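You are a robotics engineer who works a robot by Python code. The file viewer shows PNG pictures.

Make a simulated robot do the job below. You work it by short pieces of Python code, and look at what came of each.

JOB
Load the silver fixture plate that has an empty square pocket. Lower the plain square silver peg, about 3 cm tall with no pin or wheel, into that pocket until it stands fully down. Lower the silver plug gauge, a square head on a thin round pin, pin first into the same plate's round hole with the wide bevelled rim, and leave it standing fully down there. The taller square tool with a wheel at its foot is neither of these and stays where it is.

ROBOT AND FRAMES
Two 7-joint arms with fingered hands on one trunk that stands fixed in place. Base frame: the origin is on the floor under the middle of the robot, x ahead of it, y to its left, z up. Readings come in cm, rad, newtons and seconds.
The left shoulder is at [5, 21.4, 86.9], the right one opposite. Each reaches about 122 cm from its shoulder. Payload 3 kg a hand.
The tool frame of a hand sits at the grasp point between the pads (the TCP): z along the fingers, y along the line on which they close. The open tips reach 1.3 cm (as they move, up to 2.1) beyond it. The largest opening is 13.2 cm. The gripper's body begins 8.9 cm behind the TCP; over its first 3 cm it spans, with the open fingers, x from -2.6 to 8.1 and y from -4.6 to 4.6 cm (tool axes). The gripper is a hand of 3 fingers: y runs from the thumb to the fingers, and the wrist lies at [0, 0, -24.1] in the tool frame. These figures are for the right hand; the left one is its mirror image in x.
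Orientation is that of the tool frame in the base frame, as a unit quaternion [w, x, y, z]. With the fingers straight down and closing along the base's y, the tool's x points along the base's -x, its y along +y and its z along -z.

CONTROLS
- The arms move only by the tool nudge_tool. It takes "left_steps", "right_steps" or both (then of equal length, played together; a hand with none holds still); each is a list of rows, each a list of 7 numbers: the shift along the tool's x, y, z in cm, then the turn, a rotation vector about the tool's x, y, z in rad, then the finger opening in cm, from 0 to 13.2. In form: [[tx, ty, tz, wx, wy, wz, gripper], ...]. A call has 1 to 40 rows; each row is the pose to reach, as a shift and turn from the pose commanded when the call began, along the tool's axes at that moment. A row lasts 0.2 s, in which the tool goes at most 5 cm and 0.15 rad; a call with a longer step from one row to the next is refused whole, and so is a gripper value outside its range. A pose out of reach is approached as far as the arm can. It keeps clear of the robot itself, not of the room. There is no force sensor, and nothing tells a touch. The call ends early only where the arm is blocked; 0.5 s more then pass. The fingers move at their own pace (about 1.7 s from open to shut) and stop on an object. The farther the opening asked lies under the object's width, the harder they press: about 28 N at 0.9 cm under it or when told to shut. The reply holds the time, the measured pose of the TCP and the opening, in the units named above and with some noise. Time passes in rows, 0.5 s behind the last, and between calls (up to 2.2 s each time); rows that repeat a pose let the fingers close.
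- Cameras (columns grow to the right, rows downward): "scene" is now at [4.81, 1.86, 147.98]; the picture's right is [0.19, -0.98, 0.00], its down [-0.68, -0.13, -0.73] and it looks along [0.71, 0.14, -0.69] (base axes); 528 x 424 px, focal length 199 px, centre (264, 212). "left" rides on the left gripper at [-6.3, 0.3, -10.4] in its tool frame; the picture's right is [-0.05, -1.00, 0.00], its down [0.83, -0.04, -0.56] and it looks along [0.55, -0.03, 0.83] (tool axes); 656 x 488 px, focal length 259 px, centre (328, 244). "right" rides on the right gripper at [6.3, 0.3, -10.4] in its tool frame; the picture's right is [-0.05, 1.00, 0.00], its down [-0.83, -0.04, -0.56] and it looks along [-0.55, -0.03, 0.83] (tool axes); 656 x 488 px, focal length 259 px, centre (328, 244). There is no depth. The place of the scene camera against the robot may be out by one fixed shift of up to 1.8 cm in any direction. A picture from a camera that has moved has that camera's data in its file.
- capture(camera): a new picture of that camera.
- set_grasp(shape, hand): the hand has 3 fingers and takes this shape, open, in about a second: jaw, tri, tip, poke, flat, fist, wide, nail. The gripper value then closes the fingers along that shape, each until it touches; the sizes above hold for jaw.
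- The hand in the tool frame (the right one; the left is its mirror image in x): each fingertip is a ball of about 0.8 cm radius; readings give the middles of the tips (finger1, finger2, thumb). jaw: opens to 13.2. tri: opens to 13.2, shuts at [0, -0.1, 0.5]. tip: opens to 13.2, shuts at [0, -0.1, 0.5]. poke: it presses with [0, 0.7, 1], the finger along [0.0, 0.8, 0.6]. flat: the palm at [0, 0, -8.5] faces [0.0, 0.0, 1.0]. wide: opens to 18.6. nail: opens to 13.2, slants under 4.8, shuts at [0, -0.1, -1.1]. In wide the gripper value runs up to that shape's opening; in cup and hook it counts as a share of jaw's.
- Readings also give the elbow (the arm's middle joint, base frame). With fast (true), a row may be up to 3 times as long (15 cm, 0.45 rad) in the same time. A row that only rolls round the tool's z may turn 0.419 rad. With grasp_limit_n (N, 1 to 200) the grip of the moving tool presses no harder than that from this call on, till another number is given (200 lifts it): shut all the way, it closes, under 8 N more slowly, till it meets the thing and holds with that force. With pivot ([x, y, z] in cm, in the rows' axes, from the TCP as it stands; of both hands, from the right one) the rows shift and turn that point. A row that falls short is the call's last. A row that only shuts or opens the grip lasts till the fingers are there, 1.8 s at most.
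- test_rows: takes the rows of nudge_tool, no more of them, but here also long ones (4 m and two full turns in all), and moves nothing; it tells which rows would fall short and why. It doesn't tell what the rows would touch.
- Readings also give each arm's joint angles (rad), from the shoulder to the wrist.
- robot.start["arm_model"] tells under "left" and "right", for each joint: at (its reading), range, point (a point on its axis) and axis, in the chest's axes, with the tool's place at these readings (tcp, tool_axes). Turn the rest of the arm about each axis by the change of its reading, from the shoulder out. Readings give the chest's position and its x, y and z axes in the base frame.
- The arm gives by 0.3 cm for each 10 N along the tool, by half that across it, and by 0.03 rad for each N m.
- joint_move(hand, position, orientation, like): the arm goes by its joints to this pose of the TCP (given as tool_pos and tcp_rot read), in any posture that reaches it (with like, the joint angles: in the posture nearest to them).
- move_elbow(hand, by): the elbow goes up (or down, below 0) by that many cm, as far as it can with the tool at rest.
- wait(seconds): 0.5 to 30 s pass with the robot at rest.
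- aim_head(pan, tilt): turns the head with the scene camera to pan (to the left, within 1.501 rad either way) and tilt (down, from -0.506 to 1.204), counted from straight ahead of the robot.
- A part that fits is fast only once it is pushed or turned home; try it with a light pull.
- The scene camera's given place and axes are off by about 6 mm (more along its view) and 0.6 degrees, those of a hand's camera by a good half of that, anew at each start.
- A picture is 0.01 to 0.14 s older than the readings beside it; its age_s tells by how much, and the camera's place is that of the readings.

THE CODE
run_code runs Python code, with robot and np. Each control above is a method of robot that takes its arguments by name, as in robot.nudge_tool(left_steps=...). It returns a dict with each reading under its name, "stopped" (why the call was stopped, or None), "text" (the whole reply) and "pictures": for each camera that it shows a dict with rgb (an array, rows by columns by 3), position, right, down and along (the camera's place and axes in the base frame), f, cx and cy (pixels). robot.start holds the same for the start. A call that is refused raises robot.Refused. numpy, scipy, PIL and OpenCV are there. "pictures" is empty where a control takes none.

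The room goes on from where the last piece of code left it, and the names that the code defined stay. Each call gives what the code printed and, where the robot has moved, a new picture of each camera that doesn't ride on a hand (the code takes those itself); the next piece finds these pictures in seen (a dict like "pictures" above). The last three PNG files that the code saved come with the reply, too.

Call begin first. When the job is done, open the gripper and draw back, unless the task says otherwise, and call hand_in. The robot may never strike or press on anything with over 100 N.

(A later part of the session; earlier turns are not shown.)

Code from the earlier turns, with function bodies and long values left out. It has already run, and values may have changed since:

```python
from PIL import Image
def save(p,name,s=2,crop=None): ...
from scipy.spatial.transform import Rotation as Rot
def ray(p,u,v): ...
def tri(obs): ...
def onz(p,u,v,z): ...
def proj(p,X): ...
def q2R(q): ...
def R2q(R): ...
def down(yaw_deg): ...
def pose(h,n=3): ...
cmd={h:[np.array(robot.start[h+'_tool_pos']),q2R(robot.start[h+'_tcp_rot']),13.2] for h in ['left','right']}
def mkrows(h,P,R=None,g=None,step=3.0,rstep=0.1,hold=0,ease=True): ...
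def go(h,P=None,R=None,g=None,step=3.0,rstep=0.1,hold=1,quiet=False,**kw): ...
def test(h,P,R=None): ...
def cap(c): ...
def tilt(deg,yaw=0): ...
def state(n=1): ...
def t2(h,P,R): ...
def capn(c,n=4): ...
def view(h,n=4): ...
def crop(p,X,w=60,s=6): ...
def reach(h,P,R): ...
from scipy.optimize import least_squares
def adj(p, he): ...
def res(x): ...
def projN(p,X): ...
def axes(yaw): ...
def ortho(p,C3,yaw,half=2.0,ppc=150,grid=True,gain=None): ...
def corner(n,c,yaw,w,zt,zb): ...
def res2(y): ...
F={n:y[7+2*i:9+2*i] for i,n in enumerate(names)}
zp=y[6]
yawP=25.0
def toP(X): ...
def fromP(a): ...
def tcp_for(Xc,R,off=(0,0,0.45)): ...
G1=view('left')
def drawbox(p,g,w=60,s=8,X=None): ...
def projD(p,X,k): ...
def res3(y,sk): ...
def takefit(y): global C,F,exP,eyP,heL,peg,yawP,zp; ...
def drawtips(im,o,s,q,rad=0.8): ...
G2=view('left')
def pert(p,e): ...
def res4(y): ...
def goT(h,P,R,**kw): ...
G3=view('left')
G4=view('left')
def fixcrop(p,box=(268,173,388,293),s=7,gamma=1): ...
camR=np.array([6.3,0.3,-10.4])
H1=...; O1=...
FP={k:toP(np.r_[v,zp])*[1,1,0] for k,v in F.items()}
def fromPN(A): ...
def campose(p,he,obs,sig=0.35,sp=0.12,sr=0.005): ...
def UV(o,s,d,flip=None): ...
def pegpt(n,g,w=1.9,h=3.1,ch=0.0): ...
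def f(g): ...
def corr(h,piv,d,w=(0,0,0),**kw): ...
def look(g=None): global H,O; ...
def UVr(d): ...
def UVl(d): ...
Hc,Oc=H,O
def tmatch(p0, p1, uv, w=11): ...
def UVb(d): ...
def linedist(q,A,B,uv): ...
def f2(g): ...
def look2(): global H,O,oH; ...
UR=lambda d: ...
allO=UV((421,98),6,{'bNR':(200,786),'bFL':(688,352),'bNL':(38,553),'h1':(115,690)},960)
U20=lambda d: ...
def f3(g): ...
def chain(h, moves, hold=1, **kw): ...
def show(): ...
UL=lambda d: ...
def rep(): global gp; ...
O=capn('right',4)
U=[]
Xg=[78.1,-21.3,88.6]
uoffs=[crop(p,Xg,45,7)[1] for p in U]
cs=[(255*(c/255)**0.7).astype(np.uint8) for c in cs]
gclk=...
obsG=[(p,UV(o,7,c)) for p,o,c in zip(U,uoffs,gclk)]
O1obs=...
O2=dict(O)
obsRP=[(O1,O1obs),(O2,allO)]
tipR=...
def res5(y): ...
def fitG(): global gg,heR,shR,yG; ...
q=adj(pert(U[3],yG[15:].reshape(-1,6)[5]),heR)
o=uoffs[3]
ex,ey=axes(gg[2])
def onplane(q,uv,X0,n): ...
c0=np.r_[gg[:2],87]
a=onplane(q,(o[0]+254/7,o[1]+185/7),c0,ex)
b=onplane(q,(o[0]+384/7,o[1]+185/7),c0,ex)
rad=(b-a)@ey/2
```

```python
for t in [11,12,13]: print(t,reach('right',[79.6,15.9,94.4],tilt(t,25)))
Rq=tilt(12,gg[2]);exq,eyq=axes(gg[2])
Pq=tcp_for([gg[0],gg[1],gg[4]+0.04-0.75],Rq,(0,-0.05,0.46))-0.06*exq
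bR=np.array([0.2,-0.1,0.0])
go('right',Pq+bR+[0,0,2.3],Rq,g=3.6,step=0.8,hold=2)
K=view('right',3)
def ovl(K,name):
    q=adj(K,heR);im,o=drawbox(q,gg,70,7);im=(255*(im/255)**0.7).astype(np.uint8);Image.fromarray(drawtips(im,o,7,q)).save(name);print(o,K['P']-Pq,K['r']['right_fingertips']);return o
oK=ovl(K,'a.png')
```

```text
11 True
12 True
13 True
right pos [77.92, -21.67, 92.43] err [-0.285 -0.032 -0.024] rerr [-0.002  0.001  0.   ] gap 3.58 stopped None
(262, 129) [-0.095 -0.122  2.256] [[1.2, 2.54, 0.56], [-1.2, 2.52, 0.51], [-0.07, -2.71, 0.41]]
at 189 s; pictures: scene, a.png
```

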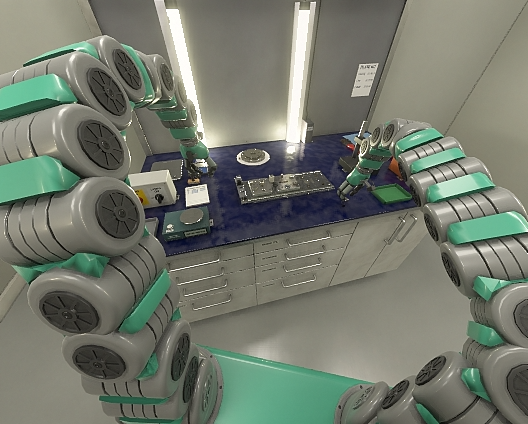

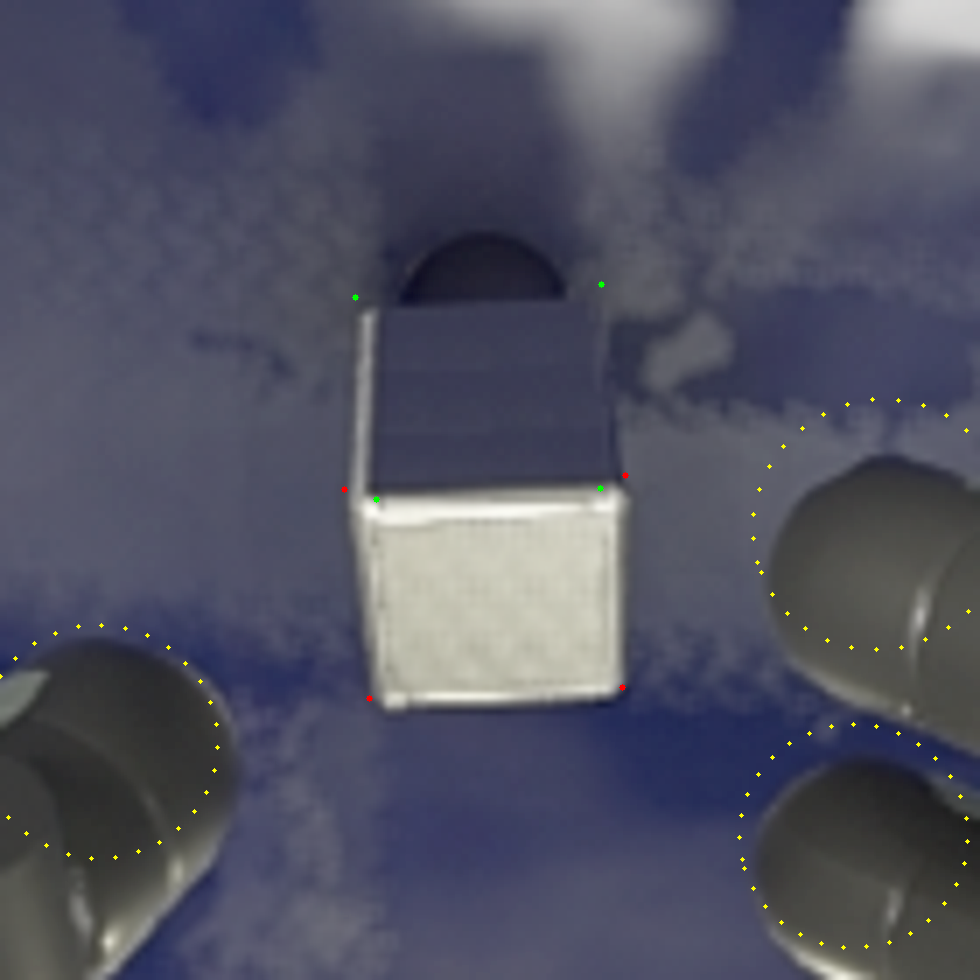

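```python
for p in U+[K,O1]:
    print(p['R'].inv().apply(p['position']-p['P']),p['R'].inv().apply(p['along']),p['R'].inv().apply(p['right']))
for p in [G1,G2,G3,G4,H1,Hc]:
    print('L',p['R'].inv().apply(p['position']-p['P']),p['R'].inv().apply(p['along']))
q=adj(U[-1],heR)
for t,uv in zip(*tipR[0][1:]): print(proj(q,U[-1]['P']+U[-1]['R'].apply(t))-uv)
q=adj(K,heR)
for t,uv in zip([[1.2,2.54,.53],[-1.2,2.54,.53],[0,-2.68,.42]],[(892,578),(868,866),(110,768)]): print(proj(q,K['P']+K['R'].apply(t))-(np.array(oK)+np.array(uv)/7))
```

```text
[  6.275   0.156 -10.297] [-0.553 -0.029  0.833] [-0.052  0.999 -0.   ]
[  6.302   0.387 -10.166] [-0.554 -0.027  0.832] [-0.051  0.999 -0.002]
[  6.356   0.21  -10.308] [-0.553 -0.029  0.833] [-0.052  0.999  0.   ]
[  6.203   0.469 -10.301] [-0.555 -0.029  0.831] [-0.051  0.999  0.   ]
[  6.416   0.328 -10.216] [-0.553 -0.029  0.833] [-0.051  0.999  0.   ]
[  6.183   0.362 -10.348] [-0.555 -0.03   0.831] [-0.054  0.999  0.001]
[  6.272   0.309 -10.335] [-0.554 -0.028  0.832] [-0.053  0.999 -0.002]
L [ -6.257   0.268 -10.204] [ 0.555 -0.03   0.831]
L [ -6.358   0.224 -10.272] [ 0.553 -0.029  0.833]
L [ -6.284   0.414 -10.18 ] [ 0.554 -0.027  0.832]
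L [ -6.512   0.284 -10.259] [ 0.555 -0.026  0.831]
L [ -6.638   0.348 -10.054] [ 0.555 -0.03   0.832]
L [ -6.416   0.469 -10.253] [ 0.552 -0.028  0.833]
[ 0.357 -0.781]
[-0.071  1.028]
[-0.012  1.047]
[-1.863 -7.161]
[-1.935 -4.534]
[-0.959 -5.09 ]
at 189 s; pictures: none, as the robot has not moved
```

```python
cR=np.array([6.3,0.3,-10.3])
def fixP(p):
    p=dict(p);p['P']=p['position']-p['R'].apply(cR);return p
obsG.append((K,UV(oK,7,{'tNR':(352,493),'tNL':(629,484),'tFL':(627,698),'tFR':(379,711),'bNR':(361,308),'bNL':(606,297)})))
tipR=[(fixP(U[-1]),*tipR[0][1:]),(fixP(K),[[1.2,2.56,.53],[-1.2,2.56,.53],[0,-2.68,.42]],[np.array(oK)+np.array(uv)/7 for uv in [(892,578),(868,866),(110,768)]])]
fitG()
e=yG[15:].reshape(-1,6)[-1];Pt=fixP(K)['P']+e[3:];print('true - cmd',Pt-cmd['right'][0])
Rq=tilt(12,gg[2]);exq,eyq=axes(gg[2])
Pq=tcp_for([gg[0],gg[1],gg[4]+0.04-0.75],Rq,(0,-0.05,0.46))-0.06*exq
bR=0.5*(cmd['right'][0]-Pt)+0.5*np.array([0.22,-0.08,0.0]);print(bR)
go('right',Pq+bR,Rq,g=3.2,step=0.5,hold=3)
K2=fixP(view('right',4));oK2=ovl(K2,'a.png')
```

```text
he [ 0.005  0.    -0.001 -0.232 -0.307  0.063] gauge [ 78.142 -21.48   34.166   2.013  90.246  87.579] sh [-0.039  0.017  0.091] 
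sd [0.003 0.003 0.003 0.041 0.045 0.07  0.06  0.05  0.336 0.017 0.085 0.102] 0.6816784167323485
[[ 0.001 -0.    -0.001 -0.02  -0.028 -0.011]
 [-0.    -0.002  0.001  0.039  0.02  -0.034]
 [ 0.002  0.001 -0.    -0.028  0.043 -0.008]
 [ 0.     0.001 -0.001 -0.028  0.01  -0.013]
 [ 0.001 -0.     0.001 -0.006  0.049  0.046]
 [-0.     0.001 -0.001  0.039 -0.054 -0.015]
 [-0.001 -0.     0.001  0.034  0.005  0.013]
 [-0.001  0.001 -0.    -0.011 -0.053 -0.023]]
true - cmd [-0.254  0.035  0.005]
[ 0.237 -0.057 -0.002]
right pos [77.91, -21.6, 89.94] err [-0.312 -0.016 -0.043] rerr [-0.002  0.003 -0.001] gap 3.32 stopped None
(263, 158) [ 0.047 -0.004 -0.025] [[1.21, 2.39, 0.51], [-1.19, 2.41, 0.53], [0.05, -2.45, 0.37]]
at 191 s; pictures: scene, a.png
```

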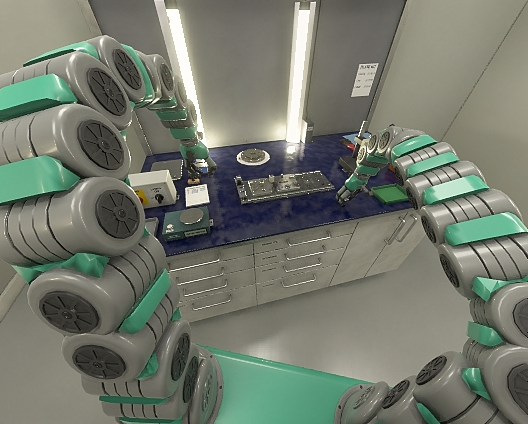

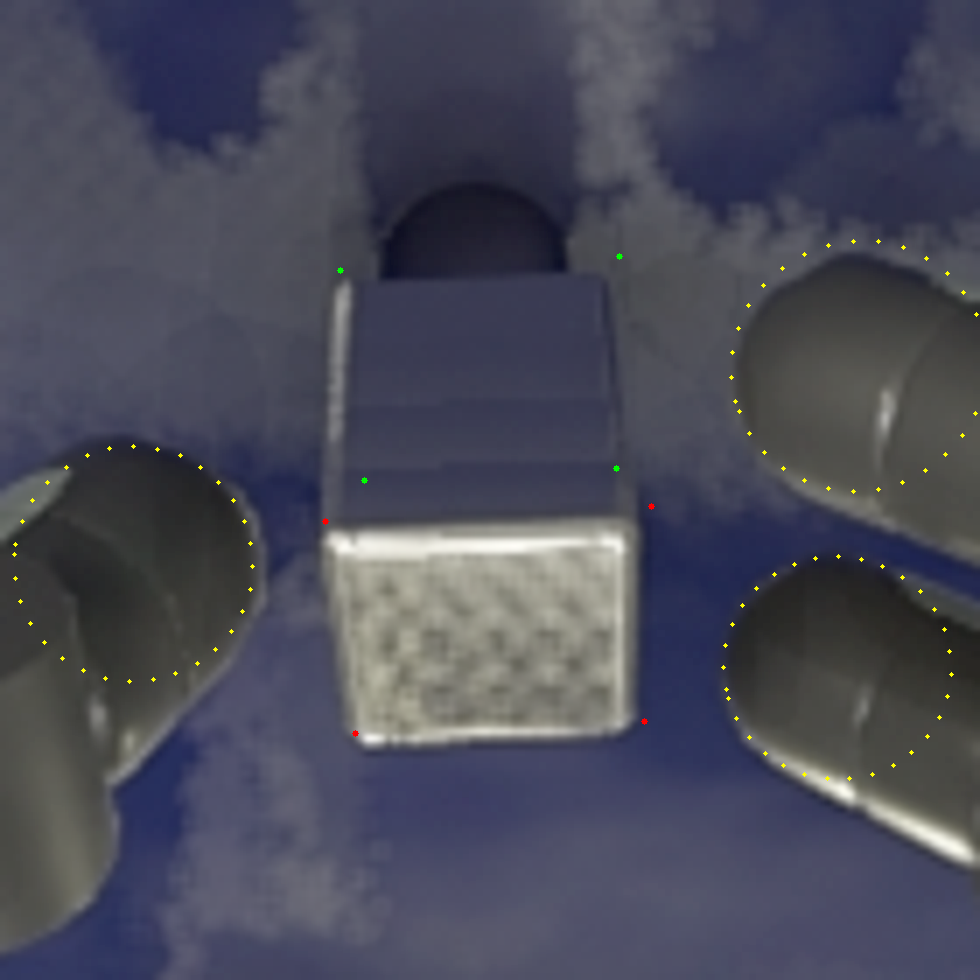

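```python
go('right',cmd['right'][0]-0.06*eyq,hold=1)
r=go('right',g=0,hold=2,grasp_limit_n=7);print(r['right_fingertips']);B1=capn('right',3)
r=go('right',cmd['right'][0]+[0,0,1.0],step=0.35,hold=1);print(r['right_fingertips']);B2=capn('right',3)
Image.fromarray(np.hstack([fixcrop(p,(263,158,403,298),7,0.7) for p in [B1,B2]])).save('a.png')
```

```text
right pos [77.96, -21.63, 89.95] err [-0.295  0.003 -0.033] rerr [-0.002  0.003 -0.001] gap 3.32 stopped None
right pos [77.96, -21.64, 89.92] err [-0.295 -0.007 -0.063] rerr [-0.002  0.003 -0.001] gap 1.88 stopped None
[[1.19, 1.66, 0.53], [-1.24, 1.67, 0.5], [-0.03, -1.72, 0.32]]
right pos [77.98, -21.7, 91.1] err [-0.275 -0.067  0.117] rerr [-0.002  0.001 -0.001] gap 1.83 stopped None
[[1.19, 1.66, 0.53], [-1.24, 1.67, 0.5], [-0.03, -1.72, 0.32]]
at 194 s; pictures: scene, a.png
```

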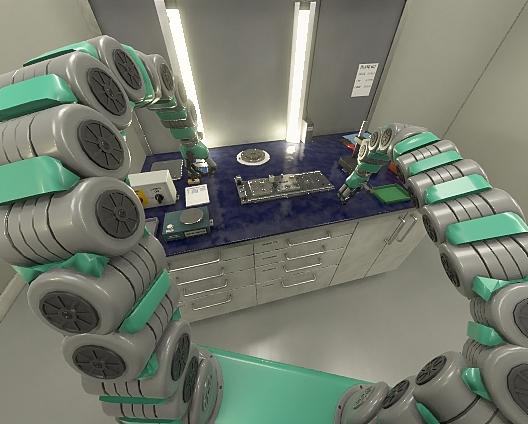

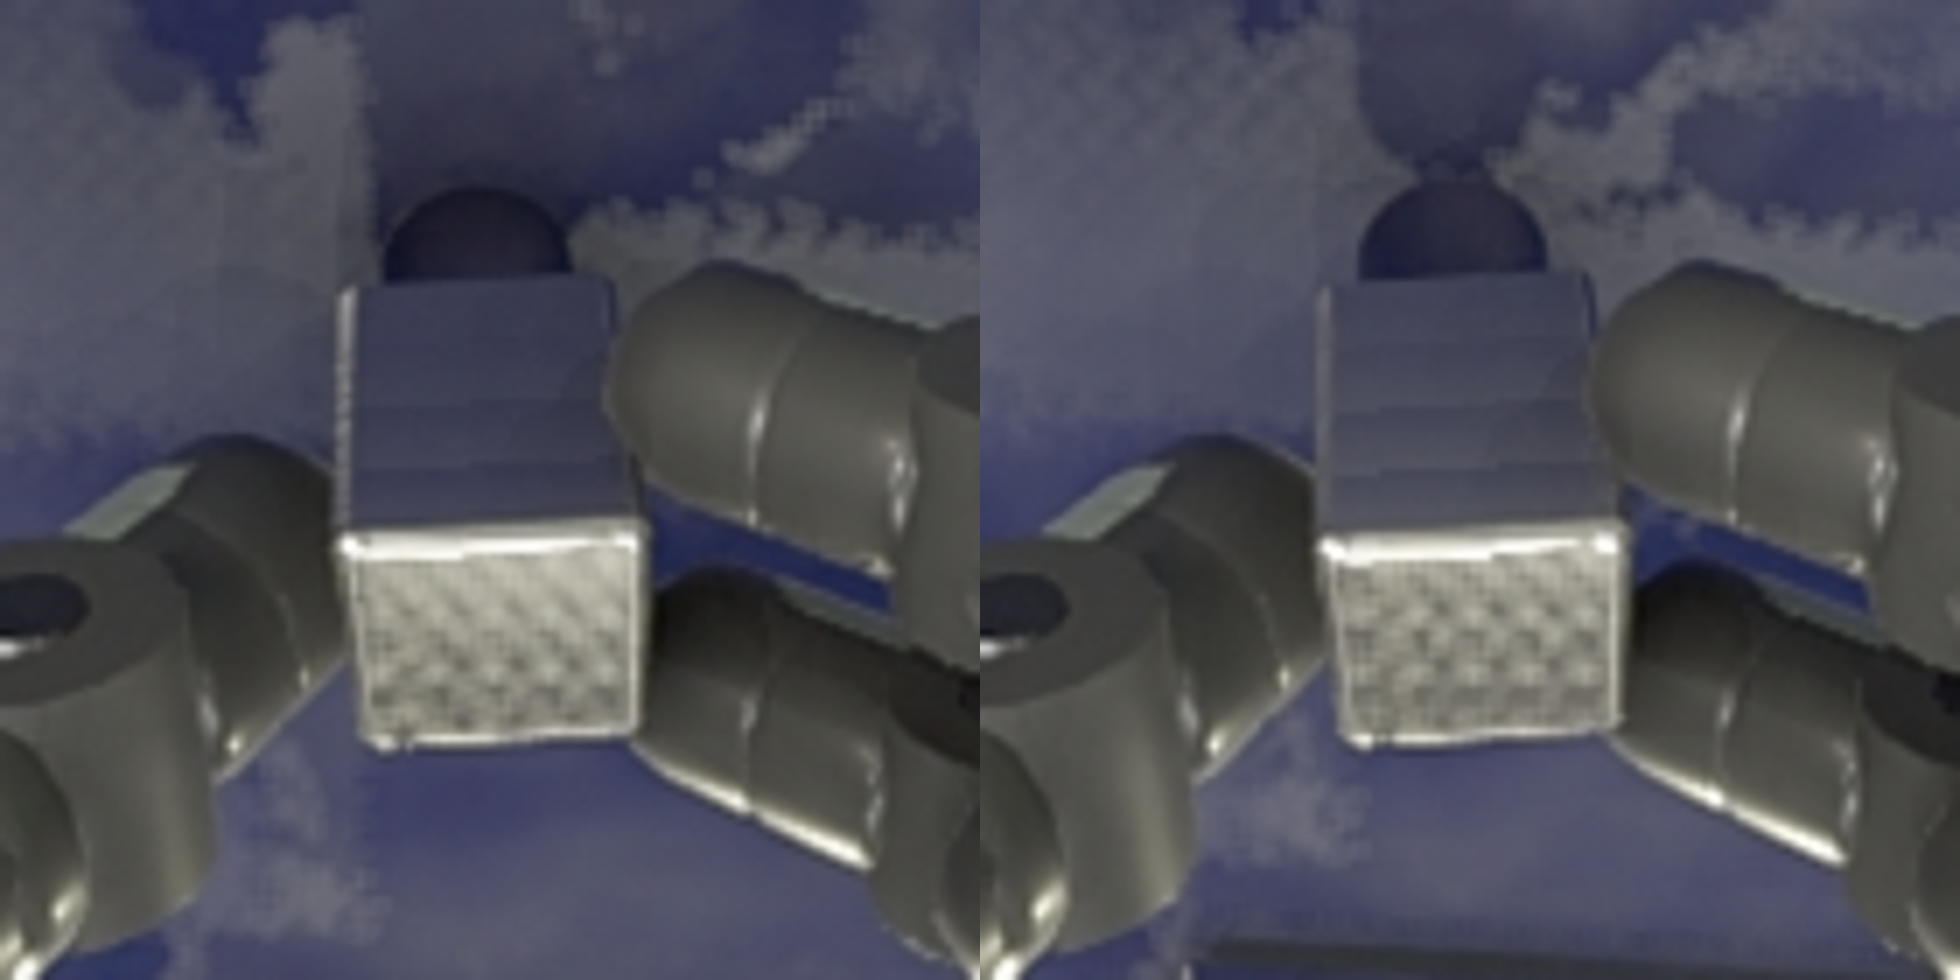

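```python
tipT=Rq.inv().apply(np.array([gg[0],gg[1],86.02])-Pq);print(tipT)
Rh=tilt(12,yawP);hole=np.r_[F['h1'],zp]+shR*[1,1,1]
Ph=hole+[0,0,1.1]-Rh.apply(tipT)+bR;print(Ph)
P1=np.r_[cmd['right'][0][:2],95.0];P2=Ph+[-2,-4,0.5]
if reach('right',P2,Rh) and reach('right',Ph,Rh):
    go('right',P1,step=1.3,hold=0)
    go('right',P2,Rh,step=2.0,hold=0)
    go('right',Ph,Rh,step=1.0,hold=2)
    K3=fixP(view('right',3))
    Image.fromarray(fixcrop(K3,(213,118,453,308),6,0.8)).save('a.png');print(K3['r']['right_fingertips'])
```

```text
[ 0.672 -0.05   3.911]
[79.688 15.851 94.332]
right pos [78.12, -21.74, 94.91] err [-0.135 -0.107 -0.09 ] rerr [-0.002  0.001 -0.001] gap 1.83 stopped None
right pos [77.46, 11.91, 94.75] err [-0.228  0.059 -0.082] rerr [-0.     0.     0.003] gap 1.83 stopped None
right pos [79.44, 15.79, 94.33] err [-0.248 -0.061 -0.002] rerr [-0.001  0.002  0.003] gap 1.83 stopped None
[[1.19, 1.66, 0.53], [-1.24, 1.67, 0.5], [-0.03, -1.72, 0.32]]
at 201 s; pictures: scene, a.png
```

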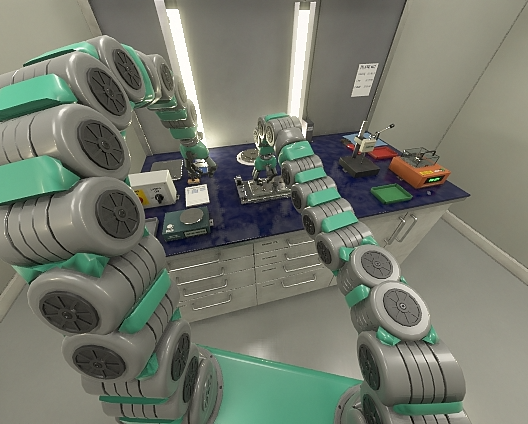

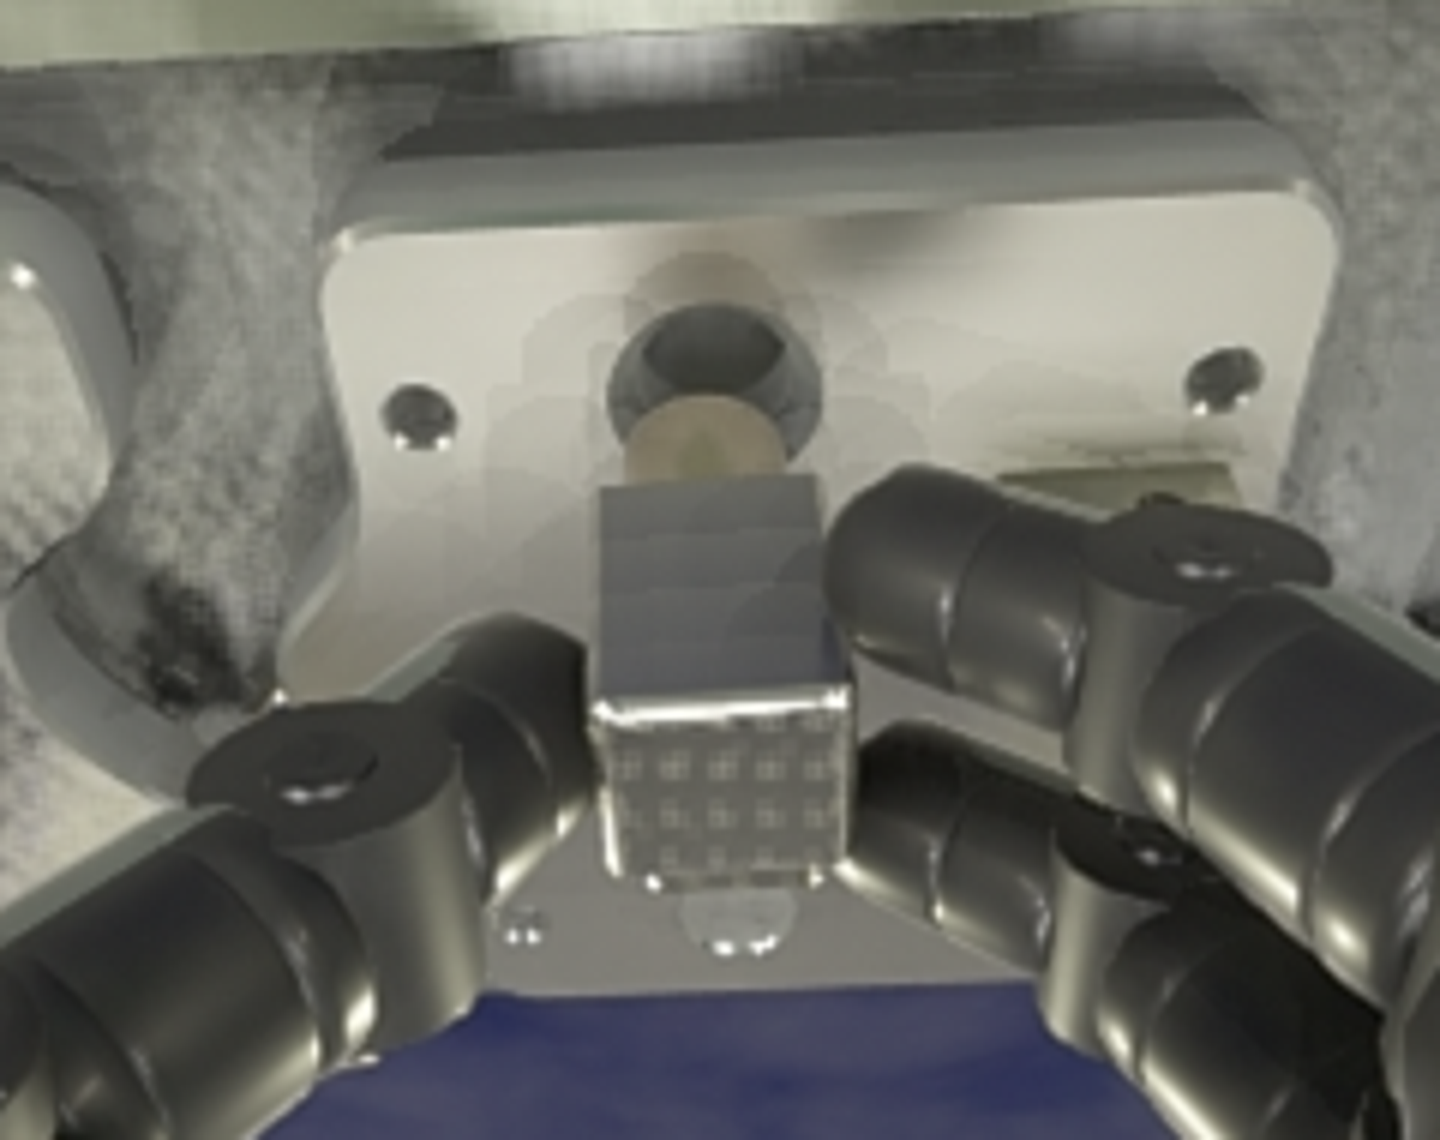

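```python
UK=lambda d:UV((213,118),6,d)
qK=campose(K3,heR,UK({'h1':(715,391),'bNR':(419,417),'bNL':(1223,381),'h2':(737,918)}),sp=0.12,sr=0.003,sig=0.5)
pt=UK({'a':(705,393),'m':(698,250)})
def fp(X): return np.r_[proj(qK,fromP(X))-pt['a'],proj(qK,fromP(X*[1,1,-1]))-pt['m']]
s=least_squares(fp,np.array([-4.8,0,1.]));print(s.x,s.fun)
tip=s.x+[0.72,0,0];print('tip rel. hole',tip-FP['h1'])
# head corners
oa=UK({'tNR':(592,699),'tNL':(854,683),'tFL':(851,882),'tFR':(615,897),'bNR':(598,487),'bNL':(820,474)})
def fg(g): return np.r_[np.concatenate([proj(qK,pegpt(n,g,2.0,2.67))-uv for n,uv in oa.items()])/0.5,(toP(fromP(g[:3]+Rot.from_rotvec(g[3:6]).apply([0,0,-1.55])))-tip)/0.08,g[3:5]/0.04]
s=least_squares(fg,[-4.1,0,2.6,0,0,0]);print(s.x,np.degrees(s.x[3:]),s.fun);gk=s.x
```

```text
cam [-0.001  0.001 -0.    -0.066 -0.06  -0.077] res [-0.003  1.245 -0.119 -0.704  0.115 -0.421 -0.039 -0.331]
[-5.006 -0.103  1.342] [-0.225  0.006  0.256 -0.007]
tip rel. hole [-0.195 -0.099  1.342]
[-4.087 -0.073  2.869 -0.02  -0.028  0.006] [-1.165 -1.631  0.365] [-3.206  1.328  3.275  1.131  2.28  -2.299 -2.439 -2.548 -2.903  1.059
  2.924  0.508  3.036 -0.018 -0.273 -0.508 -0.711]
at 201 s; pictures: none, as the robot has not moved
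```

```python
chain('right',[([-4.1,0,1.3],[0.13,0.09,-0.6],[0.008,0.012,0],3),([0,0,0],[0,0,-1.3],[0,0,0],7)],hold=2)
K4=fixP(view('right',3))
Image.fromarray(fixcrop(K4,(213,118,453,308),6,0.8)).save('a.png');print(K4['r']['right_fingertips'],toP(K4['P']))
```

```text
[-4.078  0.175  3.113] [-3.907 -0.014  3.254] None [[1.16, 1.48, 0.35], [-1.24, 1.57, 0.46], [0.0, -1.77, 0.37]]
[[1.16, 1.48, 0.35], [-1.24, 1.57, 0.46], [0.0, -1.77, 0.37]] [-3.957  0.218  3.203]
at 204 s; pictures: scene, a.png
```

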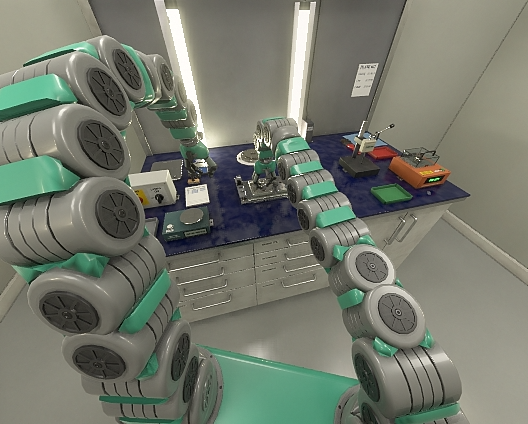

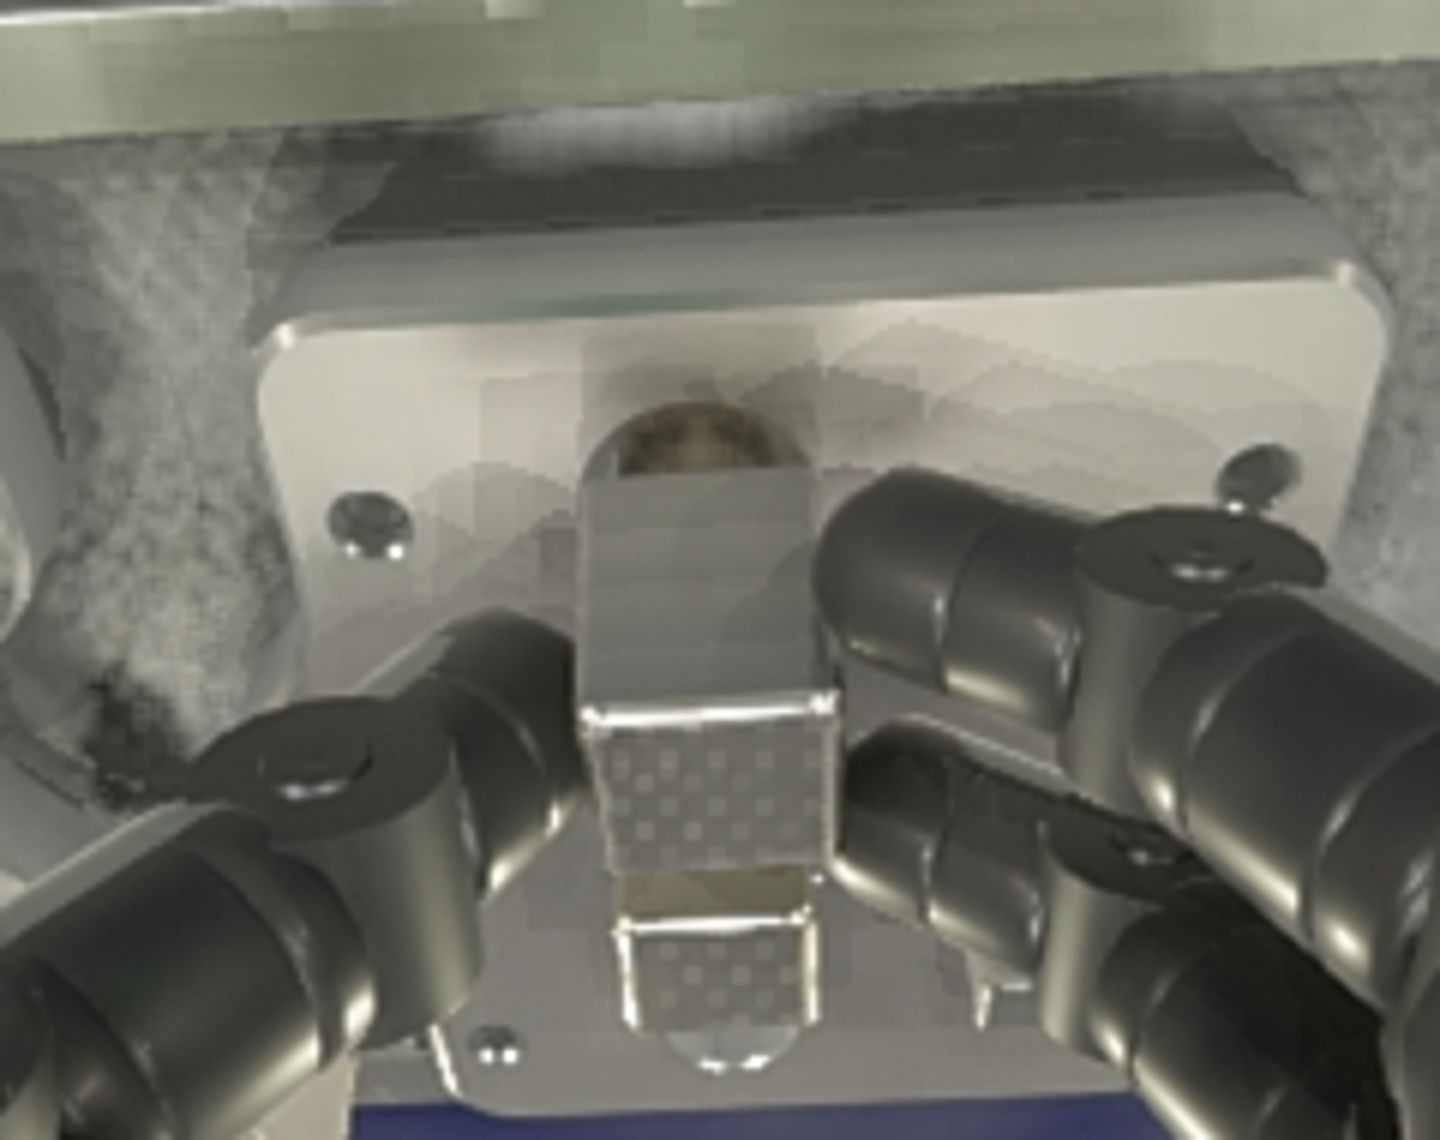

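```python
chain('right',[([0,0,0],[0,-0.04,-0.7],[0,0,0],7)],hold=2)
K5=fixP(view('right',3))
Image.fromarray(fixcrop(K5,(213,118,453,308),6,0.8)).save('a.png');print(K5['r']['right_fingertips'],toP(K5['P']))
```

```text
[-4.066 -0.017  2.503] [-3.907 -0.054  2.554] None [[1.26, 1.59, 0.38], [-1.24, 1.57, 0.46], [0.0, -1.77, 0.37]]
[[1.26, 1.59, 0.38], [-1.24, 1.57, 0.46], [0.0, -1.77, 0.37]] [-4.125  0.012  2.493]
at 207 s; pictures: scene, a.png
```

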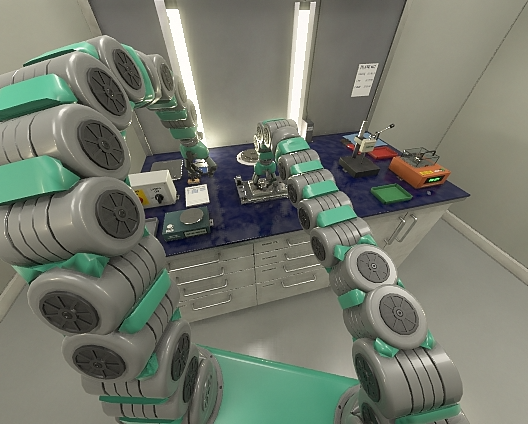

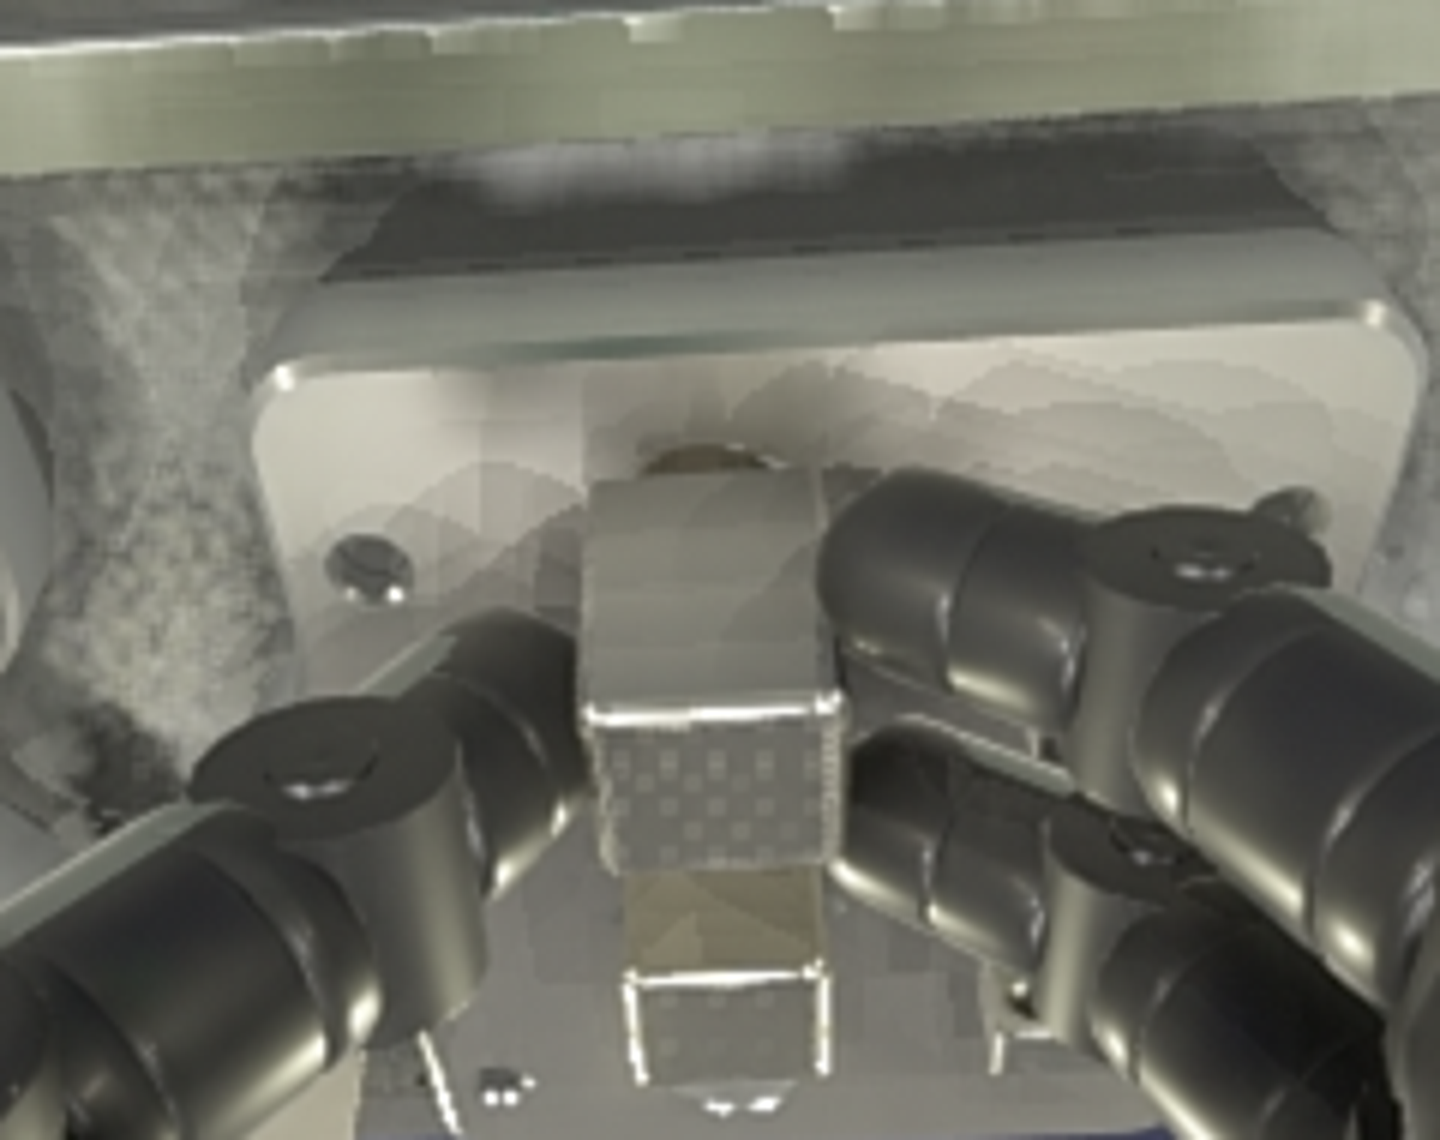

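```python
chain('right',[([0,0,0],[0,0,-0.32],[0,0,0],4)],hold=2)
K6=capn('right',3)
go('right',g=2.9,hold=5)
K7=capn('right',3)
Image.fromarray(np.hstack([fixcrop(p,(263,158,403,298),7,0.8) for p in [K6,K7]])).save('a.png')
go('right',cmd['right'][0]+[0,0,2.8],step=0.5,hold=1)
K8=fixP(view('right',3));Image.fromarray(fixcrop(K8,(213,98,453,288),6,0.8)).save('b.png')
```

```text
[-4.157 -0.096  2.283] [-3.907 -0.054  2.234] None [[1.26, 1.59, 0.38], [-1.24, 1.57, 0.46], [0.0, -1.77, 0.37]]
right pos [79.7, 15.89, 91.25] err [-0.14  -0.051 -0.161] rerr [-0.001  0.001 -0.002] gap 2.82 stopped None
right pos [79.61, 15.97, 94.2] err [-0.23   0.029 -0.011] rerr [-0.001  0.001 -0.002] gap 2.82 stopped None
at 212 s; pictures: scene, a.png, b.png
```

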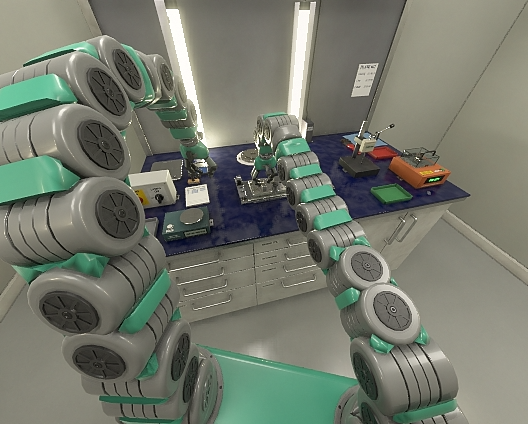

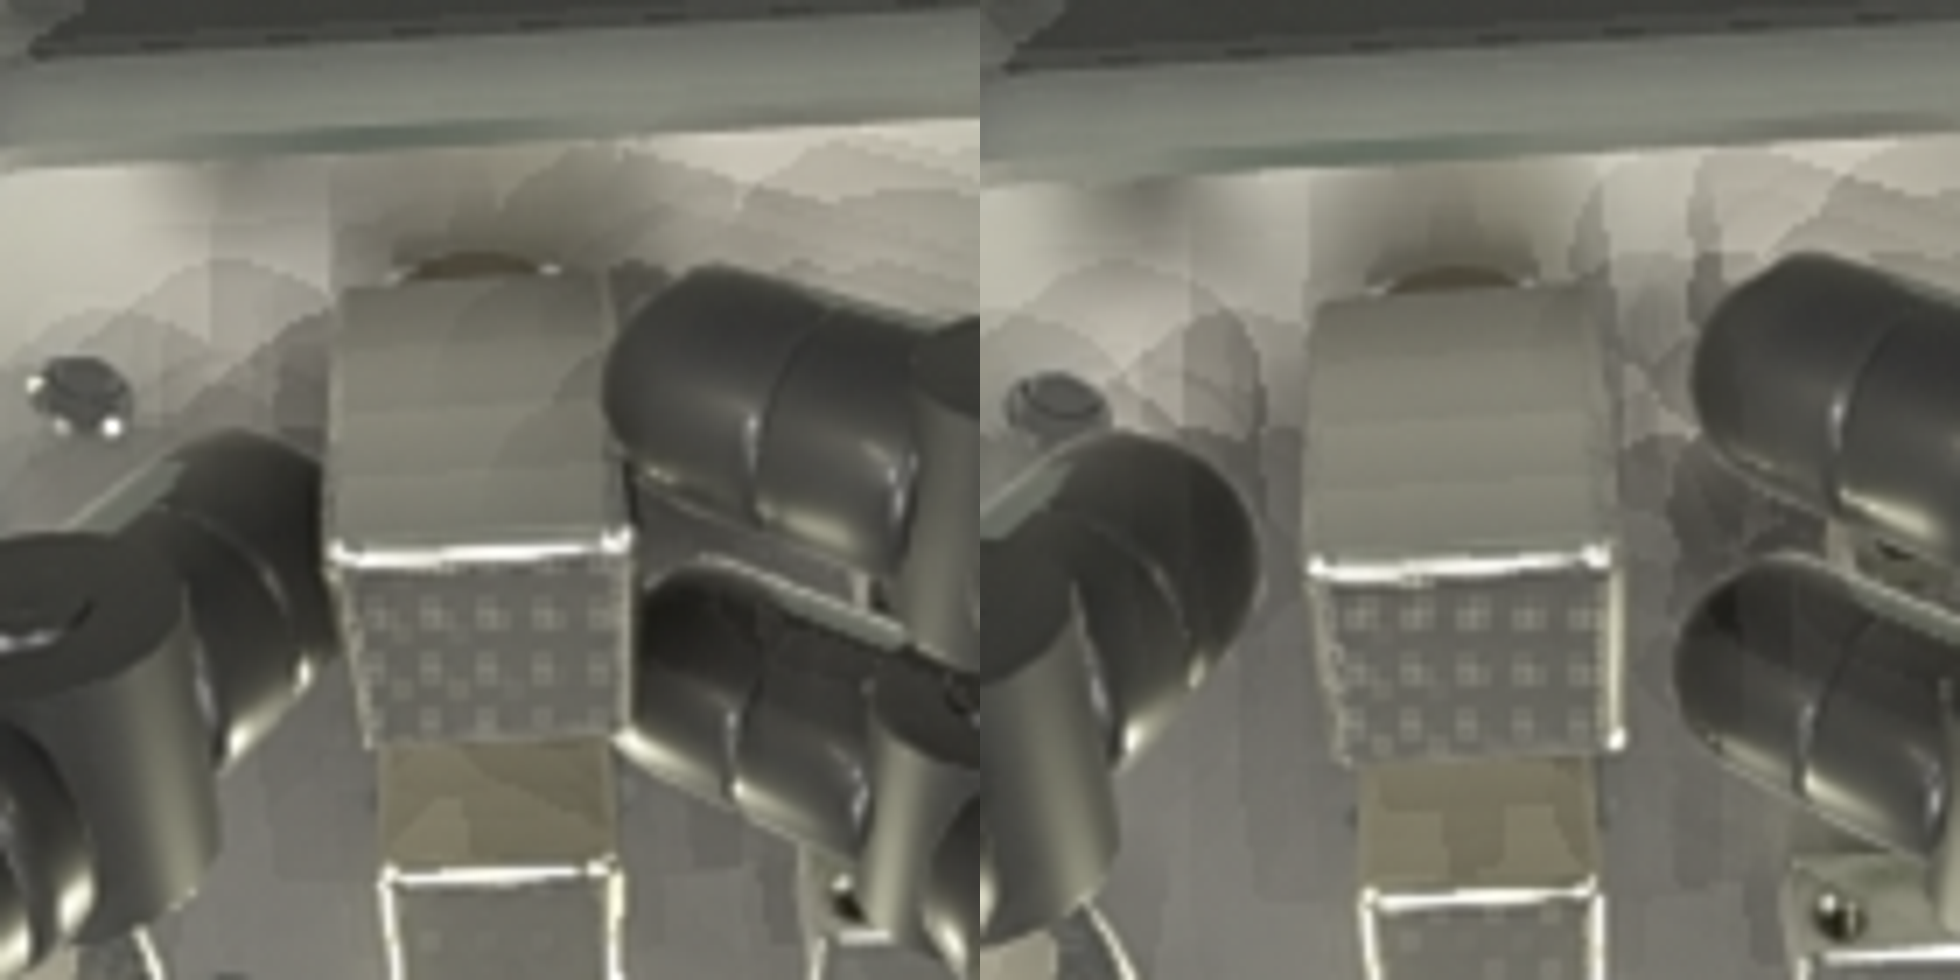

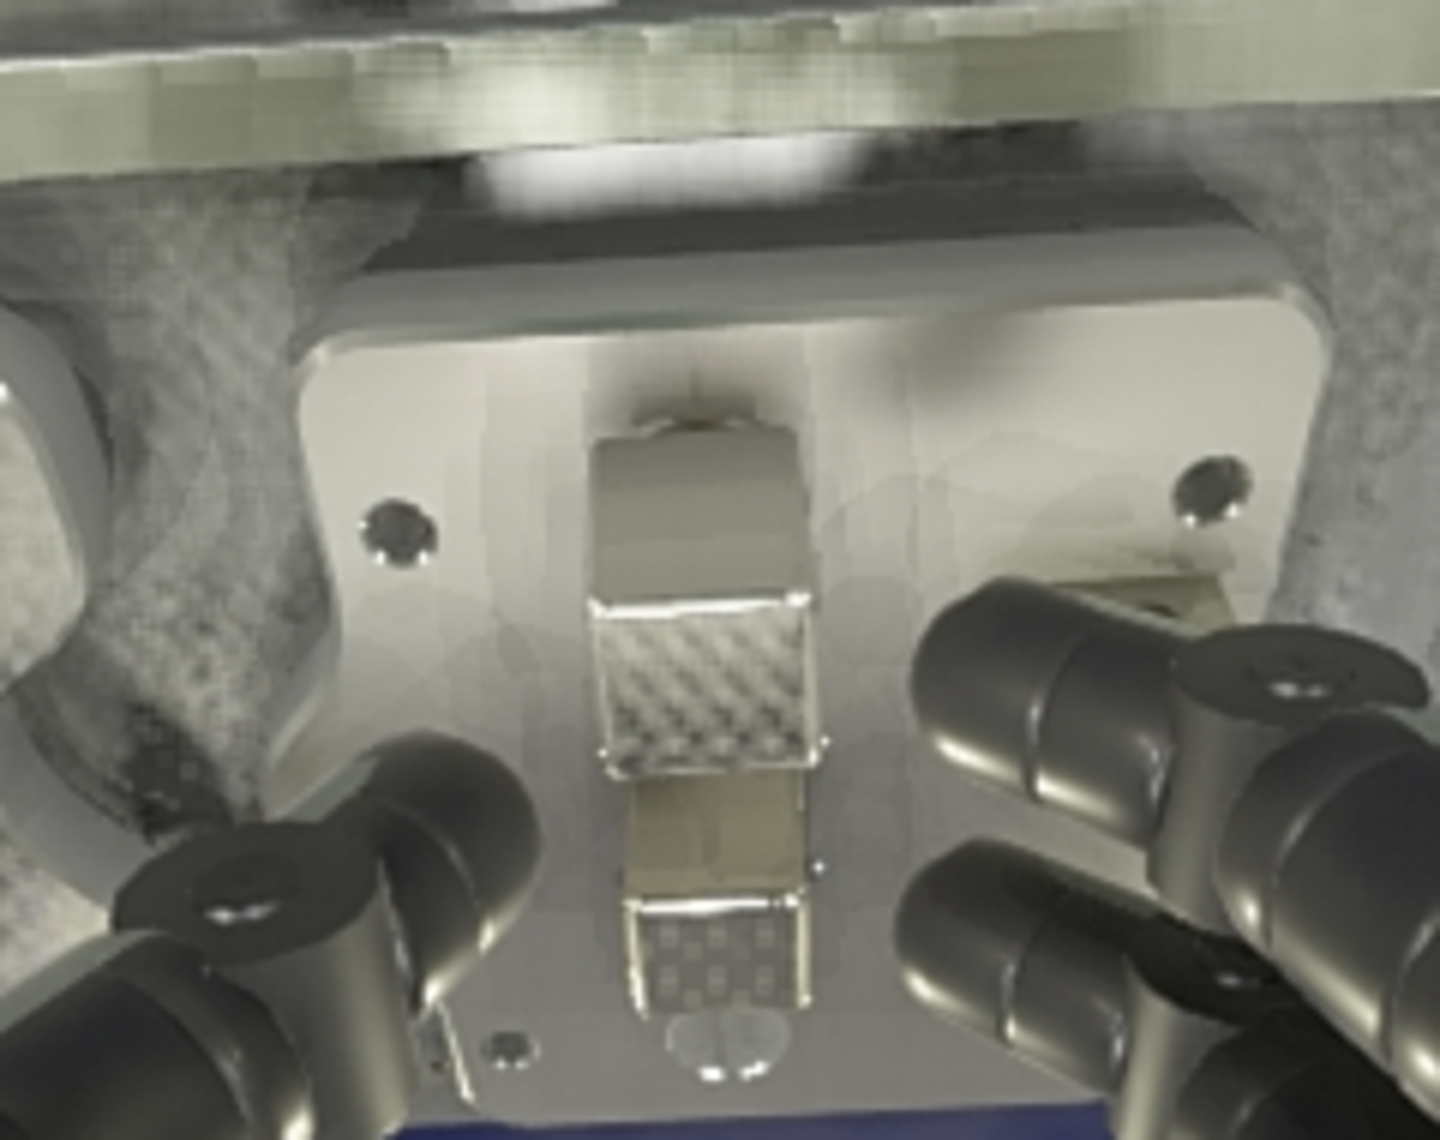

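```python
Pa=cmd['right'][0]+[-3,-2,3.0]
if reach('right',Pa,tilt(22,30)): go('right',Pa,tilt(22,30),step=1.2,hold=0)
Ro=tilt(50,100);cpos=fromP([-15,-16,7.5]);Po=cpos-Ro.apply(camR);print(toP(Po),Po)
mid=fromP([-13,-6,8.5])
if reach('right',mid,tilt(30,60)): go('right',mid,tilt(30,60),g=1.0,step=2,hold=0)
if reach('right',Po,Ro):
    go('right',Po,Ro,step=1.5,hold=2)
    Z=fixP(view('right',5));im,oZ=crop(adj(Z,heR),fromP([-1.5,0,1]),85,8);Image.fromarray((255*(im/255)**0.8).astype(np.uint8)[::-1,::-1]).save('a.png');print(oZ)
```

```text
right pos [76.56, 13.93, 97.2] err [-0.28  -0.011 -0.011] rerr [-0.002  0.    -0.003] gap 2.83 stopped None
[-11.739  -4.431   5.641] [74.505  8.728 94.818]
right pos [73.97, 6.79, 97.56] err [-0.032  0.011 -0.117] rerr [-0.001  0.004  0.   ] gap 0.94 stopped None
right pos [74.46, 8.64, 94.7] err [-0.045 -0.088 -0.118] rerr [-0.002 -0.002 -0.002] gap 0.93 stopped None
(130, 113)
at 221 s; pictures: scene, a.png
```

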